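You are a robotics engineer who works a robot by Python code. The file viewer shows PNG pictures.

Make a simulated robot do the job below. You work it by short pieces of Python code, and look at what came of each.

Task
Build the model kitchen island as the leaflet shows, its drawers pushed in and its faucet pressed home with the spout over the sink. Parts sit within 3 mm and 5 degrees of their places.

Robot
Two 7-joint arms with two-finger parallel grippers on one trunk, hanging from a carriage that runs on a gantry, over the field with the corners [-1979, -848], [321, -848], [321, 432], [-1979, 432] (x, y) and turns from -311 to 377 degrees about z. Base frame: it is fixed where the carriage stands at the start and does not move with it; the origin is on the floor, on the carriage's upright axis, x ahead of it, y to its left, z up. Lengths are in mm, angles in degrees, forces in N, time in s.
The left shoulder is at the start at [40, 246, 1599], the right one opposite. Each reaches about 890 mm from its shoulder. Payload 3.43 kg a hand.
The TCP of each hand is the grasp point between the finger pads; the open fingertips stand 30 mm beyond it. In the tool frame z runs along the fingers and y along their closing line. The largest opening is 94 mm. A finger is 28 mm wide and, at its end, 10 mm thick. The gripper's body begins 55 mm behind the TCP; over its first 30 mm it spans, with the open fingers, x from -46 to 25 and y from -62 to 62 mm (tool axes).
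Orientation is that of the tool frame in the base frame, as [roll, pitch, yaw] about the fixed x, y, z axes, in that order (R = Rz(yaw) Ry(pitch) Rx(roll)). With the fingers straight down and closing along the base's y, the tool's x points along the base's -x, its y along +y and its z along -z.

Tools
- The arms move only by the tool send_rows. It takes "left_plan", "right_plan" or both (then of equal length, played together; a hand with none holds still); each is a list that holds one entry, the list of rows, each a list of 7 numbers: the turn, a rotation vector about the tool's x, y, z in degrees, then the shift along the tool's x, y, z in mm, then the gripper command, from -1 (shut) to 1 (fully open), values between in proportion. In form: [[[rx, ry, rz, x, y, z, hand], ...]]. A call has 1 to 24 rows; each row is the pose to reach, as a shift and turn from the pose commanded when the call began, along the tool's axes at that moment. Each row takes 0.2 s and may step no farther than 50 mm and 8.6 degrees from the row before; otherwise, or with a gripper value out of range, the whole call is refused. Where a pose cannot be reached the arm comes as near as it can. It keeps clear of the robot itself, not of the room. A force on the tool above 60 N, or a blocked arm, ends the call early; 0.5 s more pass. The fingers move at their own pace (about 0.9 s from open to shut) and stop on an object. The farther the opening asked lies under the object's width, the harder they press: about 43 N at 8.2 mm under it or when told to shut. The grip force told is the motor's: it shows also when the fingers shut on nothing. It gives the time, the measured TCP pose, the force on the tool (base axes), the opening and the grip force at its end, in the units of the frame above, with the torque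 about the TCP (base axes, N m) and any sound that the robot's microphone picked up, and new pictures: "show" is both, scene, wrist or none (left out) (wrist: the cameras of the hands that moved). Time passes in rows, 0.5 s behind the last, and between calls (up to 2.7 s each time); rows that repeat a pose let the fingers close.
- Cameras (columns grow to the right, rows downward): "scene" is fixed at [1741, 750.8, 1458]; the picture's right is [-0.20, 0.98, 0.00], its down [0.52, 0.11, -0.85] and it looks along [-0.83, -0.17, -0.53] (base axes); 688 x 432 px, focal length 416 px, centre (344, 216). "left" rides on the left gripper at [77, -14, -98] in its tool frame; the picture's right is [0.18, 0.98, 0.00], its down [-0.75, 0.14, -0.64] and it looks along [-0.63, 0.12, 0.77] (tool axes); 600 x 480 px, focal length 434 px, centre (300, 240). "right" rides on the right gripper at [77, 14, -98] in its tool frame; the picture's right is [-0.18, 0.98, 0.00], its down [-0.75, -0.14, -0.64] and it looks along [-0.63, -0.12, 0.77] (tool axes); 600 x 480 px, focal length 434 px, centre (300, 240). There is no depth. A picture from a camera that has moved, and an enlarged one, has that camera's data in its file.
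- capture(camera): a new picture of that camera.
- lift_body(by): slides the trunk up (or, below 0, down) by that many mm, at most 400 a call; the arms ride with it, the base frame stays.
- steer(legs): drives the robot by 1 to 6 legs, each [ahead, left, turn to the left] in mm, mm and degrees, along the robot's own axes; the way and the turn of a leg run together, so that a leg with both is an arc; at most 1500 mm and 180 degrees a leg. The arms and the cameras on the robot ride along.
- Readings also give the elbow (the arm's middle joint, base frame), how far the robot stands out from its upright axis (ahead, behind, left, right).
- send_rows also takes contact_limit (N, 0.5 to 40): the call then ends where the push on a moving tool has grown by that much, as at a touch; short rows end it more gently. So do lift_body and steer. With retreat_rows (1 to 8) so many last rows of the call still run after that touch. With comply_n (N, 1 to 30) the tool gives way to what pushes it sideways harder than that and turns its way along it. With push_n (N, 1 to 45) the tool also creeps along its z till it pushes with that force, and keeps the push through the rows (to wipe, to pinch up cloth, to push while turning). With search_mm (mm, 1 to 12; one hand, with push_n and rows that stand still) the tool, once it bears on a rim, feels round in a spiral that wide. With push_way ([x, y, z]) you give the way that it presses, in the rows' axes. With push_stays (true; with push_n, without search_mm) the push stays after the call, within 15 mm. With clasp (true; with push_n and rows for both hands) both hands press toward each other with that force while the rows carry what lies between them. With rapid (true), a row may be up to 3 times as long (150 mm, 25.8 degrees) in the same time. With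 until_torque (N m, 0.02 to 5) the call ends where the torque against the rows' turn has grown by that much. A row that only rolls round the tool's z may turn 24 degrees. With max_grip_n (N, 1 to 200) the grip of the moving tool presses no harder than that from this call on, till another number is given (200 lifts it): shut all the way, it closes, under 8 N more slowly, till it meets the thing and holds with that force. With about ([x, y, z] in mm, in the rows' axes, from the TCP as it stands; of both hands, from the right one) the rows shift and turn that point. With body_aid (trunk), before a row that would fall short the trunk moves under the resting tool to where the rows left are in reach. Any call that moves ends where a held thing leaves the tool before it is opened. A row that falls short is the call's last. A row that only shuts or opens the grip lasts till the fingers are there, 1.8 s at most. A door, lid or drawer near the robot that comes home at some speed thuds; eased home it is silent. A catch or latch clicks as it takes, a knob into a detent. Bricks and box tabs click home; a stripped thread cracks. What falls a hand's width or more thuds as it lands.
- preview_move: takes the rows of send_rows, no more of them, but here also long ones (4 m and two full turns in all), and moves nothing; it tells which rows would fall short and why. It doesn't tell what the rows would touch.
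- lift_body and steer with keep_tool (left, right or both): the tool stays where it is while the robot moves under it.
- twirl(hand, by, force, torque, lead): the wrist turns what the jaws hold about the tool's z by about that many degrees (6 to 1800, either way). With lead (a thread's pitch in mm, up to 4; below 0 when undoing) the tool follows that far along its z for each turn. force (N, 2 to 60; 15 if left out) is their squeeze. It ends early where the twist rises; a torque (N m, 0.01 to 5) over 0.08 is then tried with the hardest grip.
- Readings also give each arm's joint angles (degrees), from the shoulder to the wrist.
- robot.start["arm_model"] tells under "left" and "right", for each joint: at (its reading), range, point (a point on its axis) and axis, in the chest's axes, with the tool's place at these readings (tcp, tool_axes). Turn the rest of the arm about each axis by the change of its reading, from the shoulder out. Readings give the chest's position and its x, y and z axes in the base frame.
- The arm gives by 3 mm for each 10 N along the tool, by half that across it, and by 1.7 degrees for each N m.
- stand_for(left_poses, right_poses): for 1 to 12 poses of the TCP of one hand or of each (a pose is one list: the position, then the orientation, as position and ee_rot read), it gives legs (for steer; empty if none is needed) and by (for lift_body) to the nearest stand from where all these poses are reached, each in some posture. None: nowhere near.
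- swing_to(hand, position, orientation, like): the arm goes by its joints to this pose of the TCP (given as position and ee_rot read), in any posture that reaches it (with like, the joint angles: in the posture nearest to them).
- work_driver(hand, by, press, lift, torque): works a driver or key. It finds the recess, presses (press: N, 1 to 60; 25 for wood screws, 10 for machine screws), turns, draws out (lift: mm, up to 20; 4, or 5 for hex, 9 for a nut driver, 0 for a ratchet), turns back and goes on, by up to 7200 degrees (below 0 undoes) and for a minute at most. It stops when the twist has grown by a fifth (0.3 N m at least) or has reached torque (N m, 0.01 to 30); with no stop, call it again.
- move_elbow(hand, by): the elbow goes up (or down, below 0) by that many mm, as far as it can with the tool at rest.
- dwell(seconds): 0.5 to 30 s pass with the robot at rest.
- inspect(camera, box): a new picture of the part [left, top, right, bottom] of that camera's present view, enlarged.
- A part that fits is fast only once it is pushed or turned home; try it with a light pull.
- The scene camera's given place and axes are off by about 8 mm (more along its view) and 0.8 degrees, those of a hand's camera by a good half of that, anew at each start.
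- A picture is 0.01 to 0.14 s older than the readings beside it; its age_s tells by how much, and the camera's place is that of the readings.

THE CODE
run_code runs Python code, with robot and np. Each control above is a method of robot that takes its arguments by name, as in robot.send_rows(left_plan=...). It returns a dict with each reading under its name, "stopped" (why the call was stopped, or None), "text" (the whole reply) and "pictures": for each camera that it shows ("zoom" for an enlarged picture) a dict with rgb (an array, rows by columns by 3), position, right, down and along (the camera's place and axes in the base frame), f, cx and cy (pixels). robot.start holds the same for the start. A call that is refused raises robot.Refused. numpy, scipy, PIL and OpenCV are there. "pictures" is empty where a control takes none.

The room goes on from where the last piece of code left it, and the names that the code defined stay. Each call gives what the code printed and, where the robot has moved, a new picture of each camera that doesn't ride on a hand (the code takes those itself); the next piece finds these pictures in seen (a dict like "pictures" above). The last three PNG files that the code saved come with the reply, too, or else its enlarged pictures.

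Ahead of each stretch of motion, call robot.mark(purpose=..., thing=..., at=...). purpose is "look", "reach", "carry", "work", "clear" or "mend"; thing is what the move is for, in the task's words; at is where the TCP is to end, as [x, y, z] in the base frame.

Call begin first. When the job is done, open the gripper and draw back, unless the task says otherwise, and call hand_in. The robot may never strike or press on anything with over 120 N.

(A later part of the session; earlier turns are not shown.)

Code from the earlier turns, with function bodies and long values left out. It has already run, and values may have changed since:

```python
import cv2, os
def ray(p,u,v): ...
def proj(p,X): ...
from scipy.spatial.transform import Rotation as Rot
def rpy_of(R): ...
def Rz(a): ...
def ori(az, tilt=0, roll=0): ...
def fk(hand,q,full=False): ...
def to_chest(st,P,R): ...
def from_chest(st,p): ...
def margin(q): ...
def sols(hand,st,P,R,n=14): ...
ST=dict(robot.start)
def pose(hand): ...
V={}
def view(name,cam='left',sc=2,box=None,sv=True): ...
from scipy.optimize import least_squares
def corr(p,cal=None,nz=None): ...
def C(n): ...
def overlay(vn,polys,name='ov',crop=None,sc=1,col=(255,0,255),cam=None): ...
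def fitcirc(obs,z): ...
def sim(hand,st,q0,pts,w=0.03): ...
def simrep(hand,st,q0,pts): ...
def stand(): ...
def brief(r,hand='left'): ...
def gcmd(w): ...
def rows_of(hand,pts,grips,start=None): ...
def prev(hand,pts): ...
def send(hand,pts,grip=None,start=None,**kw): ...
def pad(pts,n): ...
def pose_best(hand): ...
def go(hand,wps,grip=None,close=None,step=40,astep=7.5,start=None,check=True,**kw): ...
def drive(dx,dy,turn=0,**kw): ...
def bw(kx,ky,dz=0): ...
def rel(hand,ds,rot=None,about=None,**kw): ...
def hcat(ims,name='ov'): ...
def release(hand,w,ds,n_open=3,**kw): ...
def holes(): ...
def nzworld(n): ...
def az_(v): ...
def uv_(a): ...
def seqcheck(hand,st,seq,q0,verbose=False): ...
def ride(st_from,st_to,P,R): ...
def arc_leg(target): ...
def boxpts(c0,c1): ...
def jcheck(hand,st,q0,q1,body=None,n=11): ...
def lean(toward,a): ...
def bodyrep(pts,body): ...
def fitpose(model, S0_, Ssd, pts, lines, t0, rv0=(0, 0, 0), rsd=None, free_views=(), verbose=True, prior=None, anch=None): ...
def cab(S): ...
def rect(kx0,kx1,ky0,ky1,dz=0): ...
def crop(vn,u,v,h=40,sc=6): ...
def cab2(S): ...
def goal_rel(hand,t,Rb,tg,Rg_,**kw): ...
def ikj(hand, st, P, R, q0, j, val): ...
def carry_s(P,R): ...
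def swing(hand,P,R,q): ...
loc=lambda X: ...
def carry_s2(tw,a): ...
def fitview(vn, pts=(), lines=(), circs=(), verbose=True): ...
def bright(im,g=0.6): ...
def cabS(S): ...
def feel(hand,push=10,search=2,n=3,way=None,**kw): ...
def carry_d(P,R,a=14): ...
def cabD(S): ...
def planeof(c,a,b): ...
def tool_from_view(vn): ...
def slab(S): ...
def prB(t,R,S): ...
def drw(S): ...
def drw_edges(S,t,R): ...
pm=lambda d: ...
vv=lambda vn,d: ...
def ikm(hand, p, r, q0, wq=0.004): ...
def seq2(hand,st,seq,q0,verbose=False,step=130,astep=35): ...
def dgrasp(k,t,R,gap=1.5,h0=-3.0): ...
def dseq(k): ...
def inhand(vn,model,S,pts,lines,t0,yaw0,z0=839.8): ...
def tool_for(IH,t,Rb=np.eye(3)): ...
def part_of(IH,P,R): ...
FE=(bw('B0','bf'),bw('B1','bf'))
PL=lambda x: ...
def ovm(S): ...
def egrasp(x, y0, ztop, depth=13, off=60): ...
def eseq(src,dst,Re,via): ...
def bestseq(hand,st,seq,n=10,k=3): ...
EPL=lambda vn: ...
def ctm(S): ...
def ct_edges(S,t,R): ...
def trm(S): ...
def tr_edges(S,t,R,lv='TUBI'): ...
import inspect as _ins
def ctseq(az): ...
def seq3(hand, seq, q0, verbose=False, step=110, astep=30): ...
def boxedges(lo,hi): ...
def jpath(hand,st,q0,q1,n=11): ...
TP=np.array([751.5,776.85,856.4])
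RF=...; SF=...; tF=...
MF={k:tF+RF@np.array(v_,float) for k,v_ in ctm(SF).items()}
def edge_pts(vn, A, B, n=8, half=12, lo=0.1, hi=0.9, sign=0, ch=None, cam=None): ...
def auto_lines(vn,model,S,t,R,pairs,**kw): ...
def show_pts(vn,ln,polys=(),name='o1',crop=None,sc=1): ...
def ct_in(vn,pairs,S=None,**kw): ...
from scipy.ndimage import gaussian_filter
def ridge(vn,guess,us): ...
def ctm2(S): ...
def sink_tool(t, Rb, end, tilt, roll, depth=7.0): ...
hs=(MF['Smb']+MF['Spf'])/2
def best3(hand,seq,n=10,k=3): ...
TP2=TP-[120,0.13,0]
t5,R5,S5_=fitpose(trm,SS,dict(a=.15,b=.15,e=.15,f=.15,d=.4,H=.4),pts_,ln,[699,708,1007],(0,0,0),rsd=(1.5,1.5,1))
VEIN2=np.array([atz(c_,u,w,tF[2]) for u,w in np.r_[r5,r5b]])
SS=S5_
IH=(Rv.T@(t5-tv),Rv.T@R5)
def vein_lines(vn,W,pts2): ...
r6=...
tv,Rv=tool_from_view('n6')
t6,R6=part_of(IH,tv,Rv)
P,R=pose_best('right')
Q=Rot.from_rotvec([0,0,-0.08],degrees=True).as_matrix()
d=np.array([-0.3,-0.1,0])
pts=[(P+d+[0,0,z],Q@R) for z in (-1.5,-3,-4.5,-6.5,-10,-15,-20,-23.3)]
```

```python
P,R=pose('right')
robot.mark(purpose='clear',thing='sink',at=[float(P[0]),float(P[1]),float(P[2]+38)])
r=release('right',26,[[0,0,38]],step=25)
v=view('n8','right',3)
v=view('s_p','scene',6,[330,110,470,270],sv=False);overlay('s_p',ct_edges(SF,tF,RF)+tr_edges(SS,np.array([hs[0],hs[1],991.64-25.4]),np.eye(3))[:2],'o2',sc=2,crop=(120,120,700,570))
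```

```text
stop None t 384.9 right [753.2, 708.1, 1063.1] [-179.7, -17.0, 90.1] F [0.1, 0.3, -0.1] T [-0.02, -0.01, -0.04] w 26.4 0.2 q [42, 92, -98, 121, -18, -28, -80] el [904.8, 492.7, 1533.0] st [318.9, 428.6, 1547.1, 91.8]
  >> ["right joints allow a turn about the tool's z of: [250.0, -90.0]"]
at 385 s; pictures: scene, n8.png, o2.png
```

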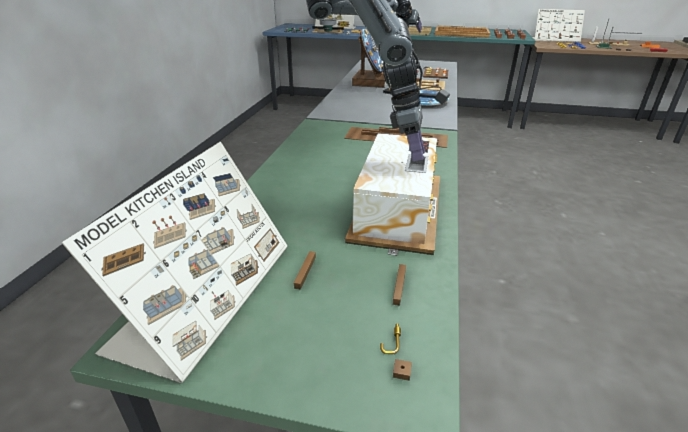

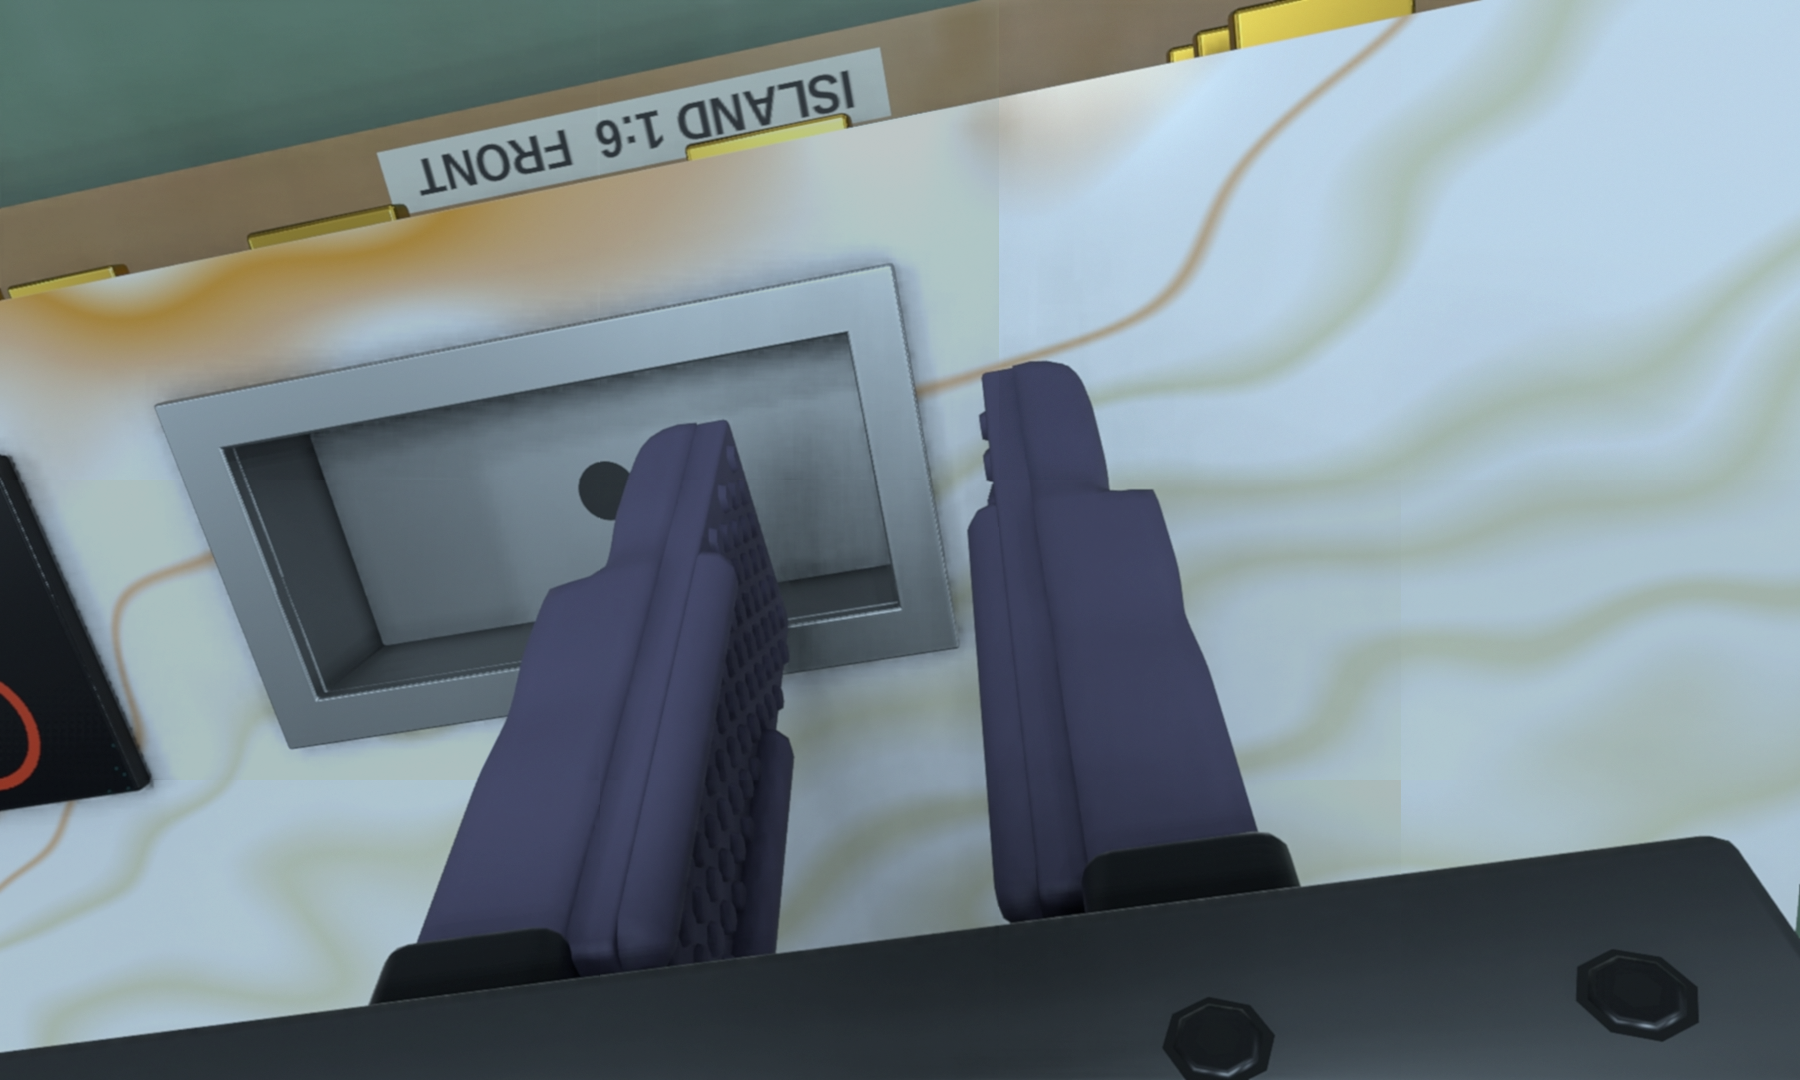

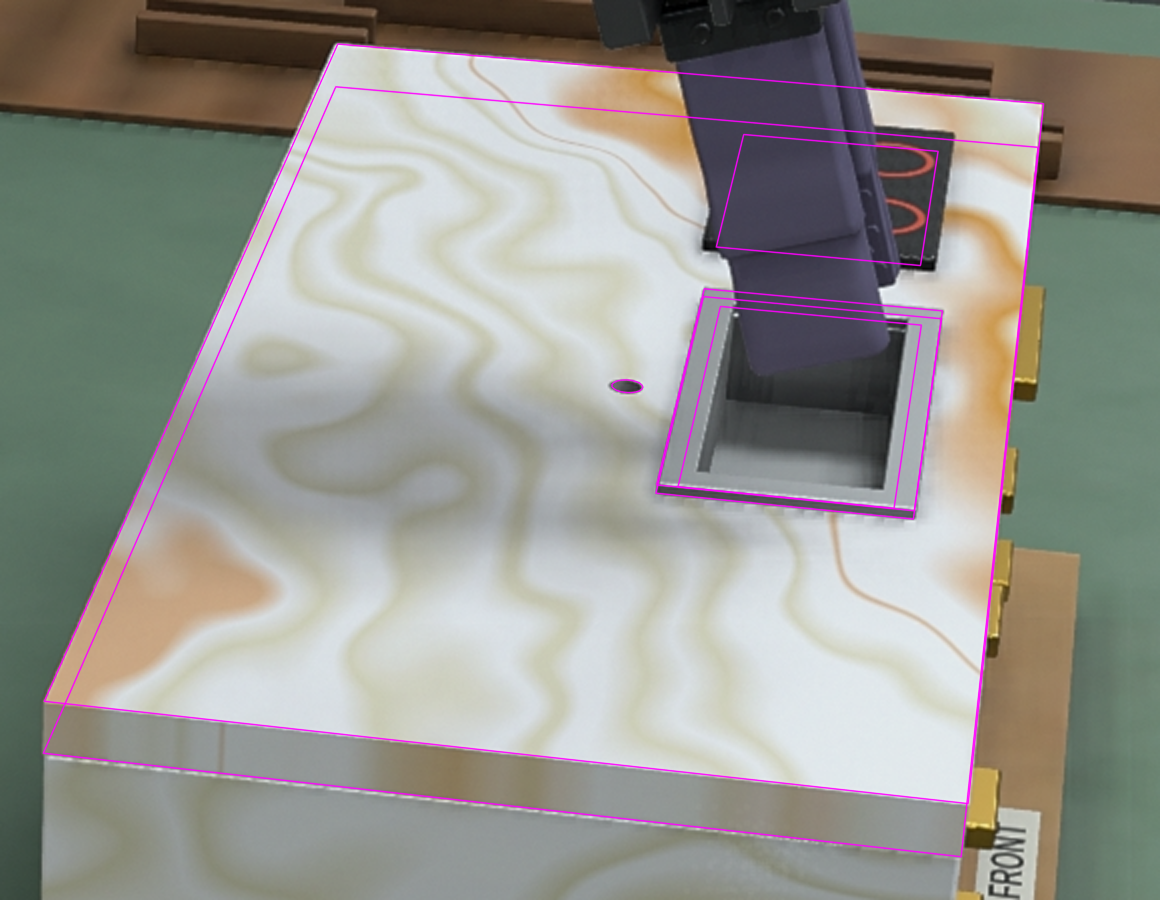

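```python
v=view('s_fa','scene',6,[365,310,425,390],sv=False)
FS=dict(rp=3.5,lp=11.,rb=6.9,lb=16.,rs=3.05,H=59.,W=30.,rc=11.,he=43.)
def f_center(S):
    a=np.linspace(0,np.pi/2,7);rc=S['rc']
    return np.array([[0,0,S['lb']-1]]+[[0,rc-rc*np.cos(x),S['H']-rc+rc*np.sin(x)] for x in a]+[[0,S['W']-rc+rc*np.sin(x),S['H']-rc+rc*np.cos(x)] for x in a])
def f_sdf(X,S):
    def cyl(X,y0,r,z0,z1,k):
        d=np.stack([np.hypot(X[...,0],X[...,1]-y0)-r+k,np.abs(X[...,2]-(z0+z1)/2)-(z1-z0)/2+k],-1)
        return np.minimum(d.max(-1),0)+np.linalg.norm(np.maximum(d,0),axis=-1)-k
    rc=S['rc'];y=X[...,1];z=X[...,2];zc_=S['H']-rc
    yy=np.abs(y-S['W']/2)-(S['W']/2-rc);zz=z-zc_
    dd=np.where(yy>0,np.hypot(yy,zz),zz)-rc
    top=np.where(zz>=0,np.hypot(dd,X[...,0])-S['rs'],99)
    return np.minimum.reduce([cyl(X,0,S['rp'],-S['lp'],2,.8),cyl(X,0,S['rb'],0,S['lb'],.8),cyl(X,0,S['rs'],1,zc_+.3,0.),cyl(X,S['W'],S['rs'],S['he'],zc_+.3,.2),top])
def gold_contour(vn,box,thr=12,step=7,excl=None):
    x0,y0,x1,y1=box;im=V[vn]['rgb'][y0:y1,x0:x1].astype(float);g=gaussian_filter(im[...,0]-im[...,2],1.0)
    m=(g>thr).astype(np.uint8);m=cv2.morphologyEx(m,cv2.MORPH_CLOSE,np.ones((5,5),np.uint8))
    cs=cv2.findContours(m,cv2.RETR_EXTERNAL,cv2.CHAIN_APPROX_NONE)[0];c=max(cs,key=len)[:,0,:][::step]+[x0+.5,y0+.5]
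    return c if excl is None else c[~np.array([excl(*p) for p in c])]
def f_res(vn,uv,t,R,S,c=None):
    c=c or C(vn);D=np.array([ray(c,u,w) for u,w in uv]);D/=np.linalg.norm(D,axis=1)[:,None]
    o=R.T@(c['position']-t);D=D@R;s0=(np.array([0,8,25])-o)@D.T
    s=s0[:,None]+np.linspace(-45,45,61)[None]
    for hw in (1.5,.2):
        d=f_sdf(o+s[...,None]*D[:,None],S);sb=s[np.arange(len(s)),d.argmin(1)];s=sb[:,None]+np.linspace(-hw,hw,15)[None]
    return f_sdf(o+s[...,None]*D[:,None],S).min(1)
def f_fit(obs,t0,R0,S0,Ssd={},rsd=(5,5,5),prior=None,verbose=True):
    ks=list(Ssd);cams={o[0]:C(o[0]) for o in obs}
    def un(x):
        S=dict(S0);S.update({k:x[6+i] for i,k in enumerate(ks)});return t0+x[:3],Rot.from_rotvec(x[3:6],degrees=True).as_matrix()@R0,S
    def res(x):
        t,R,S=un(x);o=[f_res(vn,uv,t,R,S,cams[vn])/sd for vn,uv,sd in obs]
        return np.r_[np.concatenate(o),[(S[k]-S0[k])/Ssd[k] for k in ks],x[3:6]/np.array(rsd),prior(t,R,S) if prior else []]
    s=least_squares(res,np.r_[np.zeros(6),[S0[k] for k in ks]],loss='soft_l1',diff_step=None,x_scale=1.,jac='3-point',max_nfev=40);t,R,S=un(s.x)
    if verbose:
        sd=np.sqrt(np.diag(np.linalg.pinv(s.jac.T@s.jac)))
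        print('t',t.round(2),'+-',sd[:6].round(2),'axis',R[:,2].round(3),'spout',R[:,1].round(3),{k:round(float(S[k]),2) for k in ks},[round(float(np.std(f_res(vn,uv,t,R,S))),2) for vn,uv,_ in obs])
    return t,R,S
def f_edges(S,t,R):
    a=np.linspace(0,2*np.pi,25);circ=lambda r,z,y=0:np.c_[r*np.cos(a),y+r*np.sin(a),0*a+z]
    L=[circ(S['rp'],-S['lp']),circ(S['rb'],0),circ(S['rb'],S['lb']),circ(S['rs'],S['he'],S['W']),np.r_[[[0,0,-S['lp']]],f_center(S),[[0,S['W'],S['he']]]]]
    return [t+l@R.T for l in L]
def Rfa(az): a=uv_(az);s_=uv_(az-90);return np.c_[np.cross(s_,a),s_,a]
u0=gold_contour('f0',(320,330,640,870),thr=5,step=9);u1=gold_contour('s_fa',(60,60,260,290),thr=15,step=6)
tA,RA,FS2=f_fit([('f0',u0,.3),('s_fa',u1,.6)],np.array([1167,722.5,846.8]),Rfa(9),FS,dict(rp=.5,lp=2,rb=.5,lb=2,rs=.4,H=3,W=2,rc=3,he=3),prior=lambda t,R,S:[(t[2]-847)/1.])
show_pts('f0',[('f0',0,0,u,w) for u,w in u0],f_edges(FS2,tA,RA),'o1');overlay('s_fa',f_edges(FS2,tA,RA),'o2',sc=2)
```

```text
t [1168.98  722.16  847.82] +- [0.16 0.15 0.22 1.03 0.33 0.33] axis [ 0.984  0.143 -0.109] spout [ 0.15  -0.986  0.066] {'rp': 3.38, 'lp': 10.04, 'rb': 6.82, 'lb': 15.8, 'rs': 2.89, 'H': 55.74, 'W': 31.65, 'rc': 11.97, 'he': 37.95} [0.27, 0.69]
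at 385 s; pictures: o1.png, o2.png
```

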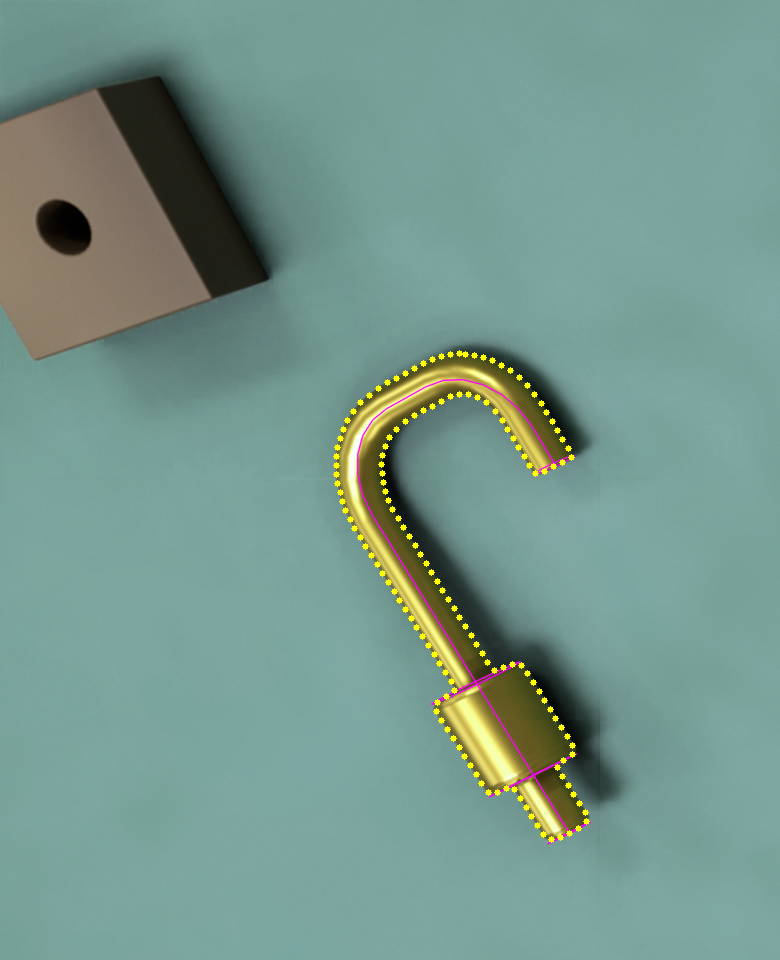

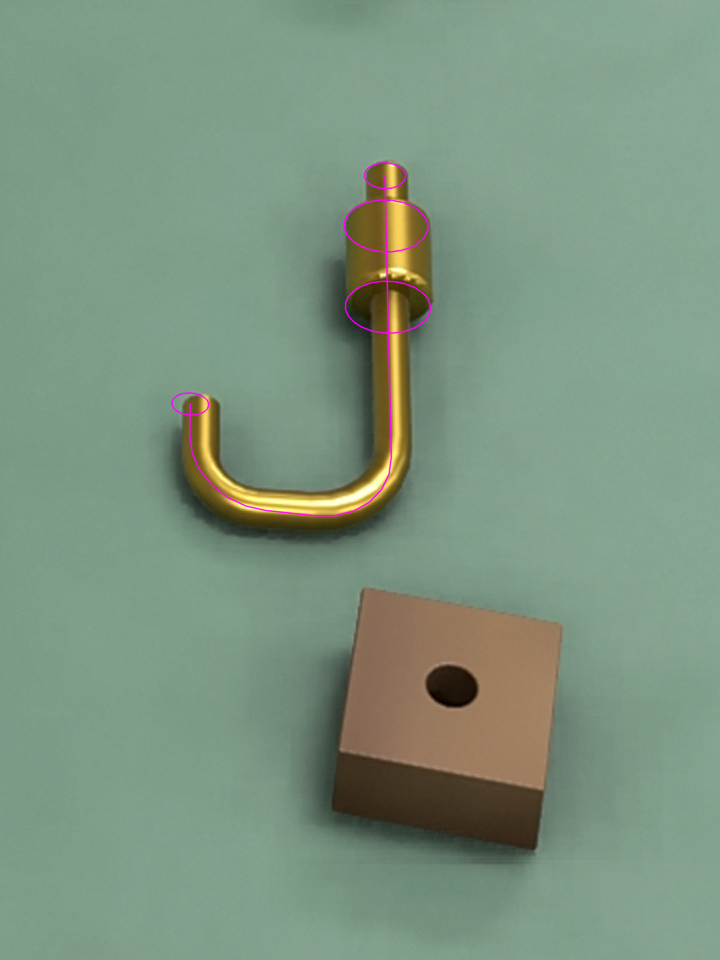

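```python
def rest_prior(z0,sd=.4):
    def pr(t,R,S):
        h=lambda p:(t+R@np.array(p,float))[2]
        return [(h([0,0,S['lb']-.8])-S['rb']-z0)/sd,(h([0,S['rc'],S['H']])-S['rs']-z0)/sd,(h([0,S['W']-S['rc'],S['H']])-S['rs']-z0)/sd,R[2,1]/.01]
    return pr
R0=Rot.from_rotvec(5.6*uv_(99),degrees=True).as_matrix()@Rfa(8.5);print(R0[:,2])
tA,RA,FS2=f_fit([('f0',u0,.3),('s_fa',u1,.4)],np.array([1169,722.2,848.]),R0,dict(FS,H=56.,W=30.,he=38.,lp=10.,rc=12.),dict(rp=.5,lp=2,rb=.5,lb=2,rs=.4,H=3,W=2,rc=3,he=3),prior=rest_prior(839.6,.6))
overlay('f0',f_edges(FS2,tA,RA),'o1');show_pts('s_fa',[('s_fa',0,0,u,w) for u,w in u1],f_edges(FS2,tA,RA),'o2',sc=2)
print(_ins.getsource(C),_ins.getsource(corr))
```

```text
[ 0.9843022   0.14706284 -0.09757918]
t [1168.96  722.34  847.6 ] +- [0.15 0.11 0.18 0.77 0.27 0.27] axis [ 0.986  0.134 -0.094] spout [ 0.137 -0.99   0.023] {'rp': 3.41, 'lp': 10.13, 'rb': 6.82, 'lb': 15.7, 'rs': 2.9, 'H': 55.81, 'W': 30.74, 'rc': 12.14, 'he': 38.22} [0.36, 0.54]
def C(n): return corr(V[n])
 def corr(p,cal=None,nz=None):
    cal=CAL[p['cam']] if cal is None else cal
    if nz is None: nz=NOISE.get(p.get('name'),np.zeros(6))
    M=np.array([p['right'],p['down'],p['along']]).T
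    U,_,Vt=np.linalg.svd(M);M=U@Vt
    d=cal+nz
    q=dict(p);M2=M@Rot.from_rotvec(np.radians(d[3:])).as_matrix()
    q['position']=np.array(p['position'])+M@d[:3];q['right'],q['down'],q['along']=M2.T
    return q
at 385 s; pictures: o1.png, o2.png
```

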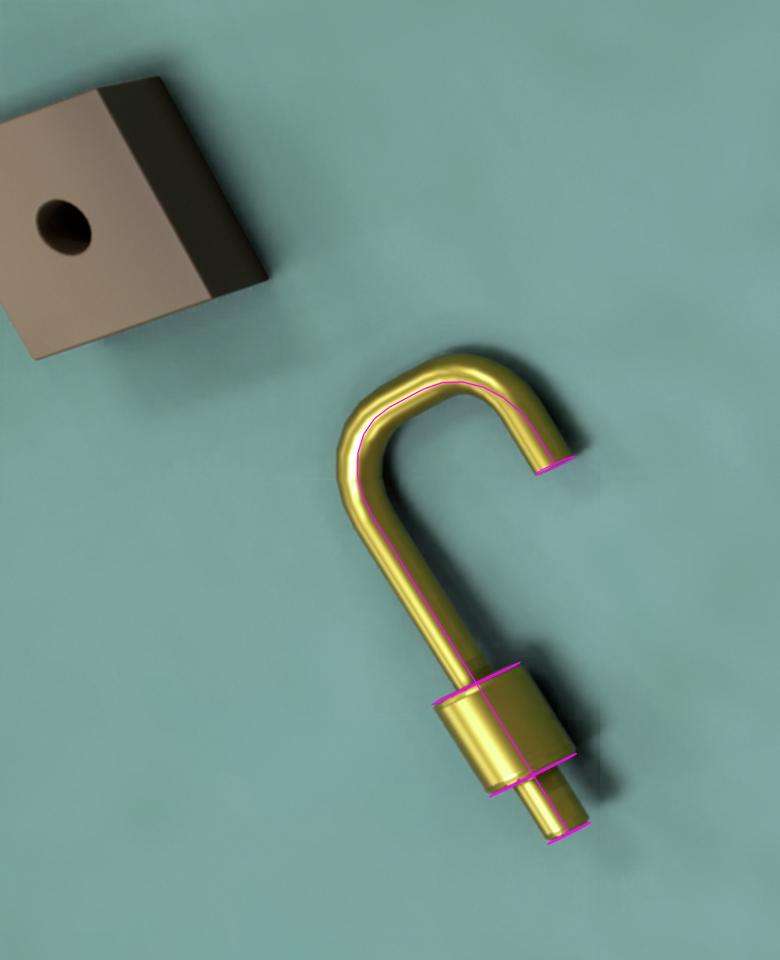

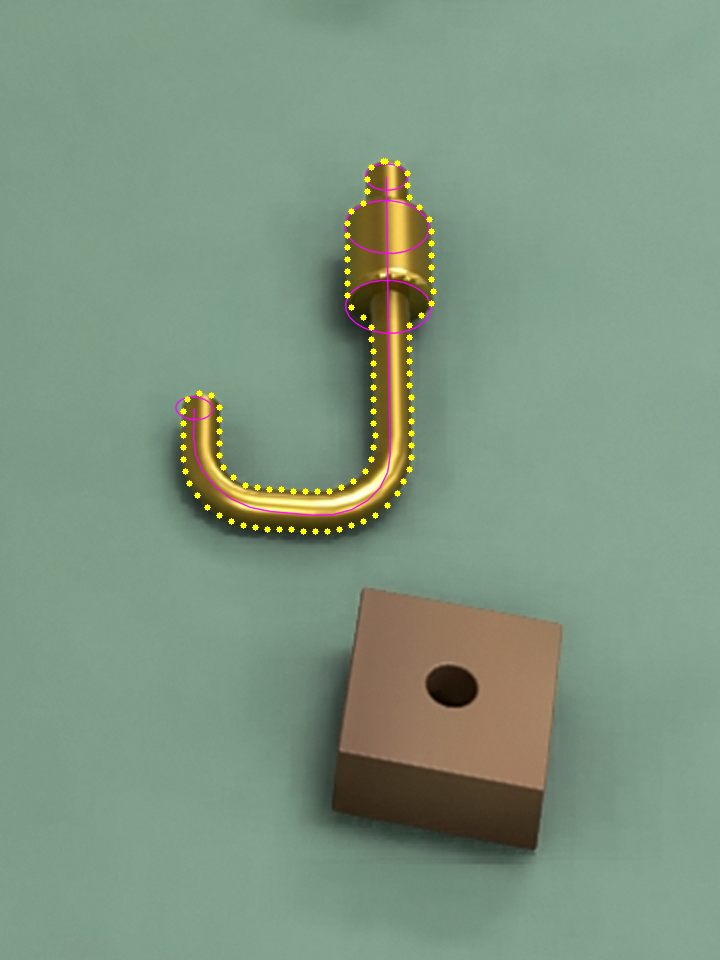

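```python
FS=dict(FS2,W=30.2,rp=3.45,rb=6.9,rs=3.0,lb=15.9)
def frest(p,az,z0,dip=5.5):
    R=Rot.from_rotvec(dip*uv_(az+90),degrees=True).as_matrix()@Rfa(az)
    return np.array([p[0],p[1],z0+FS['rb']*np.cos(np.radians(dip))+(FS['lb']-.8)*np.sin(np.radians(dip))]),R
def corner_tool(Rt,corner):
    sx=1 if Rt[2,0]<0 else -1
    return np.array(corner,float)-Rt@np.array([14*sx,0,30.4]),Rt
def G1(t,R,z0,tilt=25,s=3.,clear=1.0):
    az=np.degrees(np.arctan2(R[1,2],R[0,2]));c=t+R[:,2]*s;c[2]=z0+clear
    return corner_tool(ori(az,tilt,0),c)
def G2(t,R,z0,tilt=55,s=27.,clear=0.):
    az=np.degrees(np.arctan2(R[1,2],R[0,2]));c=t+R[:,2]*s;c[2]=z0+clear
    return corner_tool(ori(az+180,tilt,180),c)
def ih_of(Pt,Rt,t,R): return Rt.T@(t-Pt),Rt.T@R
hf=MF['F'].copy();print('hole',hf)
Pn,Rn=pose('right');qn=ST['right_joint angles'];sn=stand()
lo=[sn[0],sn[1],1392,sn[3]];hi=list(sn)
P1,R1=G1(tA,RA,839.8);I1=ih_of(P1,R1,tA,RA);print(P1)
def plan(p,az,tilt2=55):
    tb,Rb=frest(p,az,991.7);Ps,Rs=tool_for(I1,tb,Rb);P2,R2=G2(tb,Rb,991.7,tilt2);I2=ih_of(P2,R2,tb,Rb);P3,R3=tool_for(I2,hf,np.eye(3))
    return [(lo,P1,R1),(hi,P1+[0,0,160],R1),(hi,Ps+[0,0,25],Rs),(hi,Ps,Rs),(hi,Ps+[0,0,18],Rs),(hi,P2+[0,0,18],R2),(hi,P2,R2),(hi,P2+[0,0,40],R2),(hi,P3+[0,0,25],R3),(hi,P3,R3)]
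for p,az in [((820,670),-90),((820,670),-120),((780,640),-150)]:
    sq=plan(p,az);print(p,az,sq[3][1].round(),sq[6][1].round(),sq[-1][1].round())
    for o in best3('right',sq,14,3): print('    ',o)
```

```text
hole [701.06323387 670.69873175 991.63184497]
[1171.76022522  722.71860682  874.26841239]
(820, 670) -90 [ 819.  667. 1027.] [ 820.  626. 1021.] [ 726.  671. 1033.]
     (False, 0, 1211, [39, 72, -92, 37, -31, 5, 155], [-1, -13, 55, 100, 44, -115, 172])
     (False, 0, 1211, [22, 33, 65, 40, 22, -52, -7], [-1, -13, 55, 100, 44, -115, 172])
     (False, 0, 1211, [10, 37, 53, 43, -4, -56, 30], [-1, -13, 55, 100, 44, -115, 172])
(820, 670) -120 [ 818.  668. 1027.] [ 798.  632. 1021.] [ 726.  671. 1033.]
     (False, 0, 1210, [34, 35, 81, 35, 36, -40, -35], [78, 30, 147, 90, 74, 10, 61])
     (False, 0, 1210, [20, 33, 63, 41, 18, -54, -2], [78, 30, 147, 90, 74, 10, 61])
     (False, 0, 1210, [6, 40, 48, 42, -14, -55, 45], [78, 30, 147, 90, 74, 10, 61])
(780, 640) -150 [ 777.  639. 1027.] [ 742.  618. 1021.] [ 726.  671. 1033.]
     (False, 0, 1209, [24, 33, 67, 40, 24, -51, -11], [-1, -13, 55, 100, 44, -115, 172])
     (False, 0, 1209, [18, 68, -44, 32, -40, -8, 130], [-1, -13, 55, 100, 44, -115, 172])
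     (False, 0, 1209, [9, 38, 52, 43, -7, -56, 34], [-1, -13, 55, 100, 44, -115, 172])
at 385 s; pictures: none, as the robot has not moved
```

```python
for p,az in [((820,670),-90),((820,670),-125)]:
    sq=plan(p,az);print(p,az)
    q0,e=ikm('right',*to_chest(*sq[0]),np.array([20,85,-95,45,-5,15,-160.]));print(q0.round(),e)
    print(seq3('right',sq,q0,True))
print('final',[(round(m),q.round().astype(int).tolist(),el.round().tolist()) for m,q,el in sols('right',hi,*sq[-1][1:],20)[:6]])
```

```text
(820, 670) -90
[  61.   66. -147.   38.  -12.   16. -172.] 7.457097461803251
    [319, 429, 1547, 92] [1172.  723. 1034.] [  62   66 -147   38  -13   16 -172] 0 10.4 [ 863.  607. 1452.]
    [319, 429, 1547, 92] [ 819.  667. 1052.] [  71   75 -117   95  -69   -1  -68] 15 0.0 [ 880.  590. 1497.]
    [319, 429, 1547, 92] [ 819.  667. 1027.] [  68   72 -117   91  -65    0  -69] 19 0.0 [ 874.  602. 1484.]
    [319, 429, 1547, 92] [ 819.  667. 1045.] [  70   74 -117   94  -68    0  -68] 16 0.0 [ 878.  594. 1493.]
    [319, 429, 1547, 92] [ 820.  626. 1039.] [   3   80 -108   99   72  -11 -106] 12 0.0 [ 892.  481. 1457.]
    [319, 429, 1547, 92] [ 820.  626. 1021.] [  -9   77  -93   95   69   -9 -106] 15 0.0 [ 888.  468. 1443.]
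    [319, 429, 1547, 92] [ 820.  626. 1061.] [ -29   83  -73  104   68   -8 -109] 16 0.0 [ 897.  461. 1482.]
    [319, 429, 1547, 92] [ 726.  671. 1058.] [-10  88 -45 101 -30  29   9] 43 0.0 [ 901.  503. 1510.]
    [319, 429, 1547, 92] [ 726.  671. 1033.] [ -9  83 -45  97 -34  28   5] 47 0.0 [ 897.  499. 1482.]
(10.4, 0, 1374, [-9, 83, -45, 97, -34, 28, 5])
(820, 670) -125
[  61.   66. -147.   38.  -12.   16. -172.] 7.457097461803251
    [319, 429, 1547, 92] [1172.  723. 1034.] [  62   66 -147   38  -13   16 -172] 0 10.4 [ 863.  607. 1452.]
    [319, 429, 1547, 92] [ 818.  668. 1052.] [  69   80 -115   91  -62   13  -44] 22 0.0 [ 889.  564. 1503.]
    [319, 429, 1547, 92] [ 818.  668. 1027.] [  65   77 -115   88  -59   14  -44] 25 0.0 [ 884.  577. 1490.]
    [319, 429, 1547, 92] [ 818.  668. 1045.] [  68   79 -115   90  -61   13  -44] 23 0.0 [ 888.  568. 1499.]
    [319, 429, 1547, 92] [ 795.  634. 1039.] [ -21   68  -73  110   81  -40 -116] 3 0.1 [ 868.  439. 1399.]
    [319, 429, 1547, 92] [ 795.  634. 1021.] [ -29   64  -62  106   75  -37 -116] 9 0.0 [ 858.  415. 1388.]
    [319, 429, 1547, 92] [ 795.  634. 1061.] [ -42   66  -48  115   75  -36 -121] 9 0.0 [ 867.  396. 1415.]
    [319, 429, 1547, 92] [ 726.  671. 1058.] [-27  87 -27 101 -32  29   8] 39 0.0 [ 901.  497. 1506.]
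    [319, 429, 1547, 92] [ 726.  671. 1033.] [-21  80 -29  96 -39  27   2] 45 0.0 [ 895.  486. 1470.]
(10.4, 0, 1374, [-21, 80, -29, 96, -39, 27, 2])
final [(48, [-12, 82, -40, 96, -35, 28, 5], [896.0, 496.0, 1479.0]), (47, [2, 84, -57, 97, -31, 29, 7], [897.0, 505.0, 1487.0]), (47, [9, 85, -65, 97, -30, 29, 7], [897.0, 509.0, 1489.0]), (47, [16, 85, -73, 97, -28, 29, 8], [898.0, 512.0, 1492.0]), (47, [26, 85, -84, 97, -27, 30, 9], [898.0, 516.0, 1494.0]), (47, [34, 85, -93, 97, -26, 30, 9], [898.0, 519.0, 1497.0])]
at 385 s; pictures: none, as the robot has not moved
```

```python
def scan(hand,st,P,R,n=30):
    out=[]
    for m,q,el in sols(hand,st,P,R,n):
        q,e=ikm(hand,*to_chest(st,P,R),q,wq=0.001)
        if e<1 and not any(np.abs(q-x[1]).max()<25 for x in out): out.append((round(margin(q)),q,from_chest(st,fk(hand,q,True)[2][3])))
    for m,q,el in sorted(out,key=lambda t:-t[0])[:5]: print('     ',m,q.round().astype(int),el.round())
for tilt in (25,35,45):
    P_,R_=G1(tA,RA,839.8,tilt);print(tilt,P_.round())
    scan('right',lo,P_,R_,24)
```

```text
25 [1172.  723.  874.]
      41 [ 11  36  55  43   1 -57  24] [ 781.  552. 1141.]
      37 [ 26  33  69  39  27 -49 -16] [ 769.  609. 1156.]
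      35 [  2  50  31  37 -32 -45  75] [ 832.  518. 1187.]
      32 [ 23  69 -57  34 -38  -4 138] [ 869.  558. 1267.]
35 [1166.  722.  874.]
      51 [  0  34  45  53  -3 -50  42] [ 772.  506. 1124.]
      50 [ 13  27  60  52  15 -47   6] [ 739.  562. 1113.]
      34 [ 51  30 113  49  29 -17 -73] [ 750.  691. 1205.]
      32 [  5  72 -41  49 -30 -20 140] [ 879.  521. 1272.]
45 [1160.  721.  872.]
      55 [ -7  35  34  57   5 -43  52] [ 771.  475. 1122.]
      52 [-14  45  20  57  -5 -43  80] [ 813.  455. 1161.]
      50 [-16  62  -6  56 -16 -38 117] [ 861.  471. 1226.]
      49 [  3  26  49  57  14 -40  24] [ 732.  518. 1099.]
      43 [ 16  20  67  56  20 -34  -6] [ 703.  579. 1099.]
at 385 s; pictures: none, as the robot has not moved
```

```python
P1,R1=G1(tA,RA,839.8,28);I1=ih_of(P1,R1,tA,RA)
for p,az in [((800,612),90),((800,612),65),((820,612),115)]:
    sq=plan(p,az);print(p,az)
    q0,e=ikm('right',*to_chest(*sq[0]),np.array([23,72,-57,38,-38,-8,138.]));print(q0.round(),e)
    print(seq3('right',sq,q0,True))
```

```text
(800, 612) 90
[ 16.  71. -49.  39. -36. -10. 138.] 0.0003448934228302191
    [319, 429, 1547, 92] [1170.  722. 1034.] [ 14  71 -45  41 -37 -11 137] 35 0.0 [ 876.  538. 1427.]
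    [319, 429, 1547, 92] [ 801.  613. 1052.] [-16  97 -75 118  31 -19  83] 26 0.0 [ 903.  498. 1558.]
    [319, 429, 1547, 92] [ 801.  613. 1027.] [-16  93 -74 114  30 -19  83] 30 0.0 [ 903.  492. 1533.]
    [319, 429, 1547, 92] [ 801.  613. 1045.] [-17  96 -74 117  31 -19  83] 27 0.0 [ 903.  497. 1551.]
    [319, 429, 1547, 92] [ 800.  656. 1039.] [  68   46 -132   64  -84   29  103] 0 0.0 [ 784.  709. 1432.]
    [319, 429, 1547, 92] [ 800.  656. 1021.] [  65   43 -133   59  -83   30  101] 1 0.0 [ 772.  712. 1416.]
    [319, 429, 1547, 92] [ 800.  656. 1061.] [  73   48 -135   70  -84   29  105] 0 0.0 [ 795.  708. 1455.]
    [319, 429, 1547, 92] [ 726.  671. 1058.] [  55   89 -112  101  -27   30   10] 35 0.0 [ 901.  510. 1516.]
    [319, 429, 1547, 92] [ 726.  671. 1033.] [  52   85 -112   97  -23   30   11] 35 0.0 [ 897.  526. 1501.]
(0.0, 0, 1347, [52, 85, -112, 97, -23, 30, 11])
(800, 612) 65
[ 16.  71. -49.  39. -36. -10. 138.] 0.0003448934228302191
    [319, 429, 1547, 92] [1170.  722. 1034.] [ 14  71 -45  41 -37 -11 137] 35 0.0 [ 876.  538. 1427.]
    [319, 429, 1547, 92] [ 801.  613. 1052.] [-11  95 -78 122  30 -36 102] 22 0.0 [ 904.  492. 1544.]
    [319, 429, 1547, 92] [ 801.  613. 1027.] [-11  91 -78 118  30 -36 101] 26 0.0 [ 903.  488. 1519.]
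    [319, 429, 1547, 92] [ 801.  613. 1045.] [-11  94 -78 121  30 -36 102] 23 0.0 [ 903.  491. 1537.]
    [319, 429, 1547, 92] [ 818.  652. 1039.] [  64   48 -134   51  -82   50  104] 2 0.0 [ 796.  691. 1421.]
    [319, 429, 1547, 92] [ 818.  652. 1021.] [  63   45 -141   49  -76   56  107] 6 0.0 [ 781.  699. 1410.]
    [319, 429, 1547, 92] [ 818.  652. 1061.] [  69   52 -136   59  -82   48  107] 2 0.0 [ 811.  687. 1447.]
    [319, 429, 1547, 92] [ 726.  671. 1058.] [  55   89 -112  101  -27   30   10] 35 0.0 [ 901.  510. 1516.]
    [319, 429, 1547, 92] [ 726.  671. 1033.] [  52   85 -112   97  -23   30   11] 35 0.0 [ 897.  526. 1501.]
(0.0, 2, 1347, [52, 85, -112, 97, -23, 30, 11])
(820, 612) 115
[ 16.  71. -49.  39. -36. -10. 138.] 0.0003448934228302191
    [319, 429, 1547, 92] [1170.  722. 1034.] [ 14  71 -45  41 -37 -11 137] 35 0.0 [ 876.  538. 1427.]
    [319, 429, 1547, 92] [ 820.  613. 1052.] [-16 100 -74 111  25   0  68] 33 0.0 [ 902.  503. 1572.]
    [319, 429, 1547, 92] [ 820.  613. 1027.] [-16  95 -73 107  24   0  67] 37 0.0 [ 903.  496. 1547.]
    [319, 429, 1547, 92] [ 820.  613. 1045.] [-16  99 -73 110  25   0  67] 34 0.0 [ 903.  501. 1565.]
    [319, 429, 1547, 92] [ 802.  652. 1039.] [  71   44 -135   77  -84   10  101] 0 0.0 [ 774.  721. 1439.]
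    [319, 429, 1547, 92] [ 802.  652. 1021.] [  66   42 -132   72  -84    9   99] 0 0.0 [ 767.  718. 1422.]
    [319, 429, 1547, 92] [ 802.  652. 1061.] [  76   45 -138   82  -84   11  103] 0 0.0 [ 782.  723. 1461.]
    [319, 429, 1547, 92] [ 726.  671. 1058.] [  55   89 -112  101  -27   30   10] 35 0.0 [ 901.  510. 1516.]
    [319, 429, 1547, 92] [ 726.  671. 1033.] [  52   85 -112   97  -23   30   11] 35 0.0 [ 897.  526. 1501.]
(0.0, 0, 1347, [52, 85, -112, 97, -23, 30, 11])
at 385 s; pictures: none, as the robot has not moved
```

```python
q0,e=ikm('right',*to_chest(lo,P1,R1),np.array([16,71,-49,39,-36,-10,138.]))
for zh in (1392,1440,1490):
  hi=[sn[0],sn[1],zh,sn[3]]
  for p,az,t2 in [((800,612),90,50),((810,615),65,50),((830,612),110,50)]:
    sq=plan(p,az,t2);print(zh,p,az,t2,seq3('right',sq,q0))
hi=[sn[0],sn[1],1440,sn[3]];seq3('right',plan((810,612),80,50),q0,True)
```

```text
1392 (800, 612) 90 50 (0.0, 0, 1332, [19, 106, -68, 116, -28, 40, 17])
1392 (810, 615) 65 50 (0.1, 1, 1332, [15, 107, -65, 116, -26, 40, 18])
1392 (830, 612) 110 50 (0.1, 0, 1332, [15, 107, -66, 116, -26, 40, 18])
1440 (800, 612) 90 50 (26.7, 0, 1333, [-12, 103, -48, 110, -16, 39, 19])
1440 (810, 615) 65 50 (19.0, 0, 1333, [-14, 104, -46, 110, -15, 39, 19])
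1440 (830, 612) 110 50 (31.2, 0, 1333, [-9, 102, -50, 110, -18, 39, 18])
1490 (800, 612) 90 50 (59.8, 0, 1340, [-29, 94, -29, 103, -23, 37, 13])
1490 (810, 615) 65 50 (0.0, 0, 1340, [58, 92, -112, 102, -30, 36, 9])
1490 (830, 612) 110 50 (64.7, 0, 1340, [-28, 94, -31, 103, -23, 37, 13])
    [319, 429, 1440, 92] [1170.  722. 1034.] [ -6  90 -32  62 -42  -8 153] 19 0.0 [ 902.  511. 1421.]
    [319, 429, 1440, 92] [ 811.  613. 1052.] [  4 116 -92 135  27 -21  92] 9 0.0 [ 881.  477. 1562.]
    [319, 429, 1440, 92] [ 811.  613. 1027.] [  0 112 -89 131  29 -22  92] 13 0.0 [ 890.  486. 1535.]
    [319, 429, 1440, 92] [ 811.  613. 1045.] [ -3 115 -87 134  31 -21  93] 10 0.0 [ 883.  495. 1555.]
    [319, 429, 1440, 92] [ 817.  653. 1040.] [-66 138  -7  99 -43  46 132] 0 13.0 [ 788.  722. 1512.]
    [319, 429, 1440, 92] [ 817.  653. 1022.] [-66 135  -6  99 -42  43 132] 0 24.0 [ 797.  714. 1509.]
    [319, 429, 1440, 92] [ 817.  653. 1062.] [-66 139  -6  98 -47  50 129] 0 0.1 [ 783.  726. 1514.]
    [319, 429, 1440, 92] [ 727.  671. 1056.] [-11 108 -50 113 -13  40  22] 31 0.0 [ 892.  521. 1516.]
    [319, 429, 1440, 92] [ 727.  671. 1031.] [-12 103 -48 110 -16  39  19] 34 0.0 [ 898.  519. 1488.]
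at 385 s; pictures: none, as the robot has not moved
```

```python
for hd in (70,80,92,105,118):
  for tilt in (28,38):
    for z in (1392,1350):
        st=[320,431,z,hd];P_,R_=G1(tA,RA,839.8,tilt);res=[]
        for seed in ([55,70,-135,40,-10,15,-160.],[20,90,-100,45,10,15,-165.],[100,60,-147,40,-10,15,-150.]):
            q,e=ikm('right',*to_chest(st,P_,R_),np.array(seed));res.append((e<1,round(margin(q)),round(e,1),q.round().astype(int).tolist()))
        print(hd,tilt,z,max(res,key=lambda r:(r[0],r[1],-r[2])))
```

```text
70 28 1392 (np.False_, 0, np.float64(22.6), [55, 32, -147, 2, -17, 27, -172])
70 28 1350 (np.False_, 0, np.float64(36.1), [59, 33, -147, 2, -19, 32, -172])
70 38 1392 (np.False_, 0, np.float64(22.6), [63, 34, -147, 21, -25, 4, -172])
70 38 1350 (np.False_, 0, np.float64(32.9), [77, 40, -147, 41, -31, -6, -172])
80 28 1392 (np.False_, 0, np.float64(14.1), [50, 41, -146, 2, -17, 33, -172])
80 28 1350 (np.False_, 0, np.float64(32.9), [53, 43, -147, 2, -19, 37, -172])
80 38 1392 (np.False_, 0, np.float64(16.5), [69, 51, -147, 41, -24, -5, -172])
80 38 1350 (np.False_, 0, np.float64(32.0), [78, 55, -147, 50, -31, -11, -172])
92 28 1392 (np.False_, 0, np.float64(10.6), [63, 67, -147, 42, -13, 10, -172])
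92 28 1350 (np.False_, 0, np.float64(36.5), [68, 69, -147, 42, -18, 13, -172])
92 38 1392 (np.False_, 0, np.float64(9.8), [66, 68, -147, 52, -17, -9, -172])
92 38 1350 (np.False_, 0, np.float64(32.7), [74, 71, -147, 56, -26, -13, -172])
105 28 1392 (np.True_, 2, np.float64(0.0), [32, 82, -123, 49, -5, 7, -170])
105 28 1350 (np.False_, 0, np.float64(13.4), [60, 87, -147, 53, -7, 8, -172])
105 38 1392 (np.True_, 2, np.float64(0.1), [40, 83, -129, 57, -8, -10, -170])
105 38 1350 (np.True_, 0, np.float64(0.0), [-57, 94, -29, 65, -9, -11, -172])
118 28 1392 (np.True_, 33, np.float64(0.0), [-13, 76, -112, 40, 20, 6, -139])
118 28 1350 (np.True_, 29, np.float64(0.0), [-11, 85, -113, 51, 20, 5, -143])
118 38 1392 (np.True_, 28, np.float64(0.0), [-2, 79, -118, 51, 9, -8, -144])
118 38 1350 (np.True_, 23, np.float64(0.0), [-1, 87, -116, 61, 9, -9, -149])
at 385 s; pictures: none, as the robot has not moved
```

```python
for hd in (112,118):
  lo=[320,431,1392,hd];hi=[320,431,1547,hd]
  q0,e=ikm('right',*to_chest(lo,P1,R1),np.array([-13,76,-112,40,20,6,-139.]));print(hd,q0.round(),e)
  for p,az,t2 in [((820,680),-90,52),((830,680),-70,52),((830,670),-50,52)]:
    sq=plan(p,az,t2);print(p,az,t2,seq3('right',sq,q0,hd==112))
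```

```text
112 [   8.   81. -117.   46.    8.    8. -154.] 0.0036942597812649387
    [320, 431, 1547, 112] [1170.  722. 1034.] [   8   82 -117   48    8    7 -155] 17 0.0 [ 842.  682. 1472.]
    [320, 431, 1547, 112] [ 819.  679. 1052.] [ 20  95 -86 101 -51   6 -65] 33 0.0 [ 848.  690. 1548.]
    [320, 431, 1547, 112] [ 819.  679. 1027.] [ 20  91 -86  97 -49   6 -66] 35 0.0 [ 845.  696. 1526.]
    [320, 431, 1547, 112] [ 819.  679. 1045.] [ 19  94 -85 100 -50   6 -65] 34 0.0 [ 847.  692. 1542.]
    [320, 431, 1547, 112] [ 820.  638. 1039.] [-52  69 -66  92  84 -12 -99] 0 0.0 [ 858.  572. 1445.]
    [320, 431, 1547, 112] [ 820.  638. 1021.] [-47  67 -70  88  83 -13 -98] 1 0.0 [ 852.  569. 1429.]
    [320, 431, 1547, 112] [ 820.  638. 1061.] [ -62   70  -57   97   84  -10 -101] 0 0.0 [ 864.  572. 1466.]
    [320, 431, 1547, 112] [ 726.  671. 1057.] [-20  96 -80 100  29  35  27] 44 0.0 [ 846.  693. 1548.]
    [320, 431, 1547, 112] [ 726.  671. 1032.] [-19  92 -79  96  27  35  27] 47 0.0 [ 849.  686. 1525.]
(820, 680) -90 52 (0.0, 0, 1391, [-19, 92, -79, 96, 27, 35, 27])
    [320, 431, 1547, 112] [1170.  722. 1034.] [   8   82 -117   48    8    7 -155] 17 0.0 [ 842.  682. 1472.]
    [320, 431, 1547, 112] [ 830.  679. 1052.] [ 14  95 -79 104 -53  -5 -80] 31 0.0 [ 846.  694. 1546.]
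    [320, 431, 1547, 112] [ 830.  679. 1027.] [ 13  91 -79 100 -52  -6 -80] 32 0.0 [ 844.  698. 1524.]
    [320, 431, 1547, 112] [ 830.  679. 1045.] [ 10  94 -76 103 -52  -5 -80] 32 0.0 [ 845.  696. 1540.]
    [320, 431, 1547, 112] [ 844.  640. 1039.] [-50  70 -71  78  83   4 -96] 1 0.0 [ 858.  580. 1447.]
    [320, 431, 1547, 112] [ 844.  640. 1021.] [-47  67 -72  74  82   5 -95] 2 0.0 [ 853.  572. 1433.]
    [320, 431, 1547, 112] [ 844.  640. 1061.] [-57  73 -65  83  84   5 -98] 0 0.0 [ 863.  586. 1467.]
    [320, 431, 1547, 112] [ 726.  671. 1057.] [-16  96 -84 100  28  35  27] 44 0.0 [ 847.  692. 1549.]
    [320, 431, 1547, 112] [ 726.  671. 1032.] [-15  92 -83  96  26  35  27] 48 0.0 [ 849.  686. 1525.]
(830, 680) -70 52 (0.0, 0, 1391, [-15, 92, -83, 96, 26, 35, 27])
    [320, 431, 1547, 112] [1170.  722. 1034.] [   8   82 -117   48    8    7 -155] 17 0.0 [ 842.  682. 1472.]
    [320, 431, 1547, 112] [ 830.  669. 1052.] [ 11  95 -78 110 -51 -18 -93] 33 0.0 [ 846.  694. 1547.]
    [320, 431, 1547, 112] [ 830.  669. 1027.] [ 10  91 -79 106 -50 -19 -94] 34 0.0 [ 844.  697. 1524.]
    [320, 431, 1547, 112] [ 830.  669. 1045.] [  8  94 -76 109 -51 -18 -93] 33 0.0 [ 846.  695. 1541.]
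    [320, 431, 1547, 112] [ 857.  638. 1039.] [-47  69 -74  63  84  21 -96] 0 0.0 [ 855.  579. 1438.]
    [320, 431, 1547, 112] [ 857.  638. 1021.] [-50  65 -63  61  79  26 -97] 5 0.0 [ 852.  559. 1429.]
    [320, 431, 1547, 112] [ 857.  638. 1061.] [-54  72 -67  69  84  21 -98] 0 0.0 [ 861.  586. 1460.]
    [320, 431, 1547, 112] [ 726.  671. 1057.] [-18  96 -82 100  28  35  27] 44 0.0 [ 847.  692. 1549.]
    [320, 431, 1547, 112] [ 726.  671. 1032.] [-17  92 -81  96  26  35  27] 48 0.0 [ 849.  686. 1525.]
(830, 670) -50 52 (0.0, 0, 1391, [-17, 92, -81, 96, 26, 35, 27])
118 [ -13.   76. -113.   40.   20.    6. -139.] 0.0003412559752944056
(820, 680) -90 52 (11.2, 0, 1368, [-25, 89, -85, 93, 41, 34, 32])
(830, 680) -70 52 (5.8, 0, 1368, [-20, 89, -90, 93, 41, 34, 32])
(830, 670) -50 52 (0.0, 0, 1368, [-20, 89, -90, 93, 41, 34, 32])
at 385 s; pictures: none, as the robot has not moved
```

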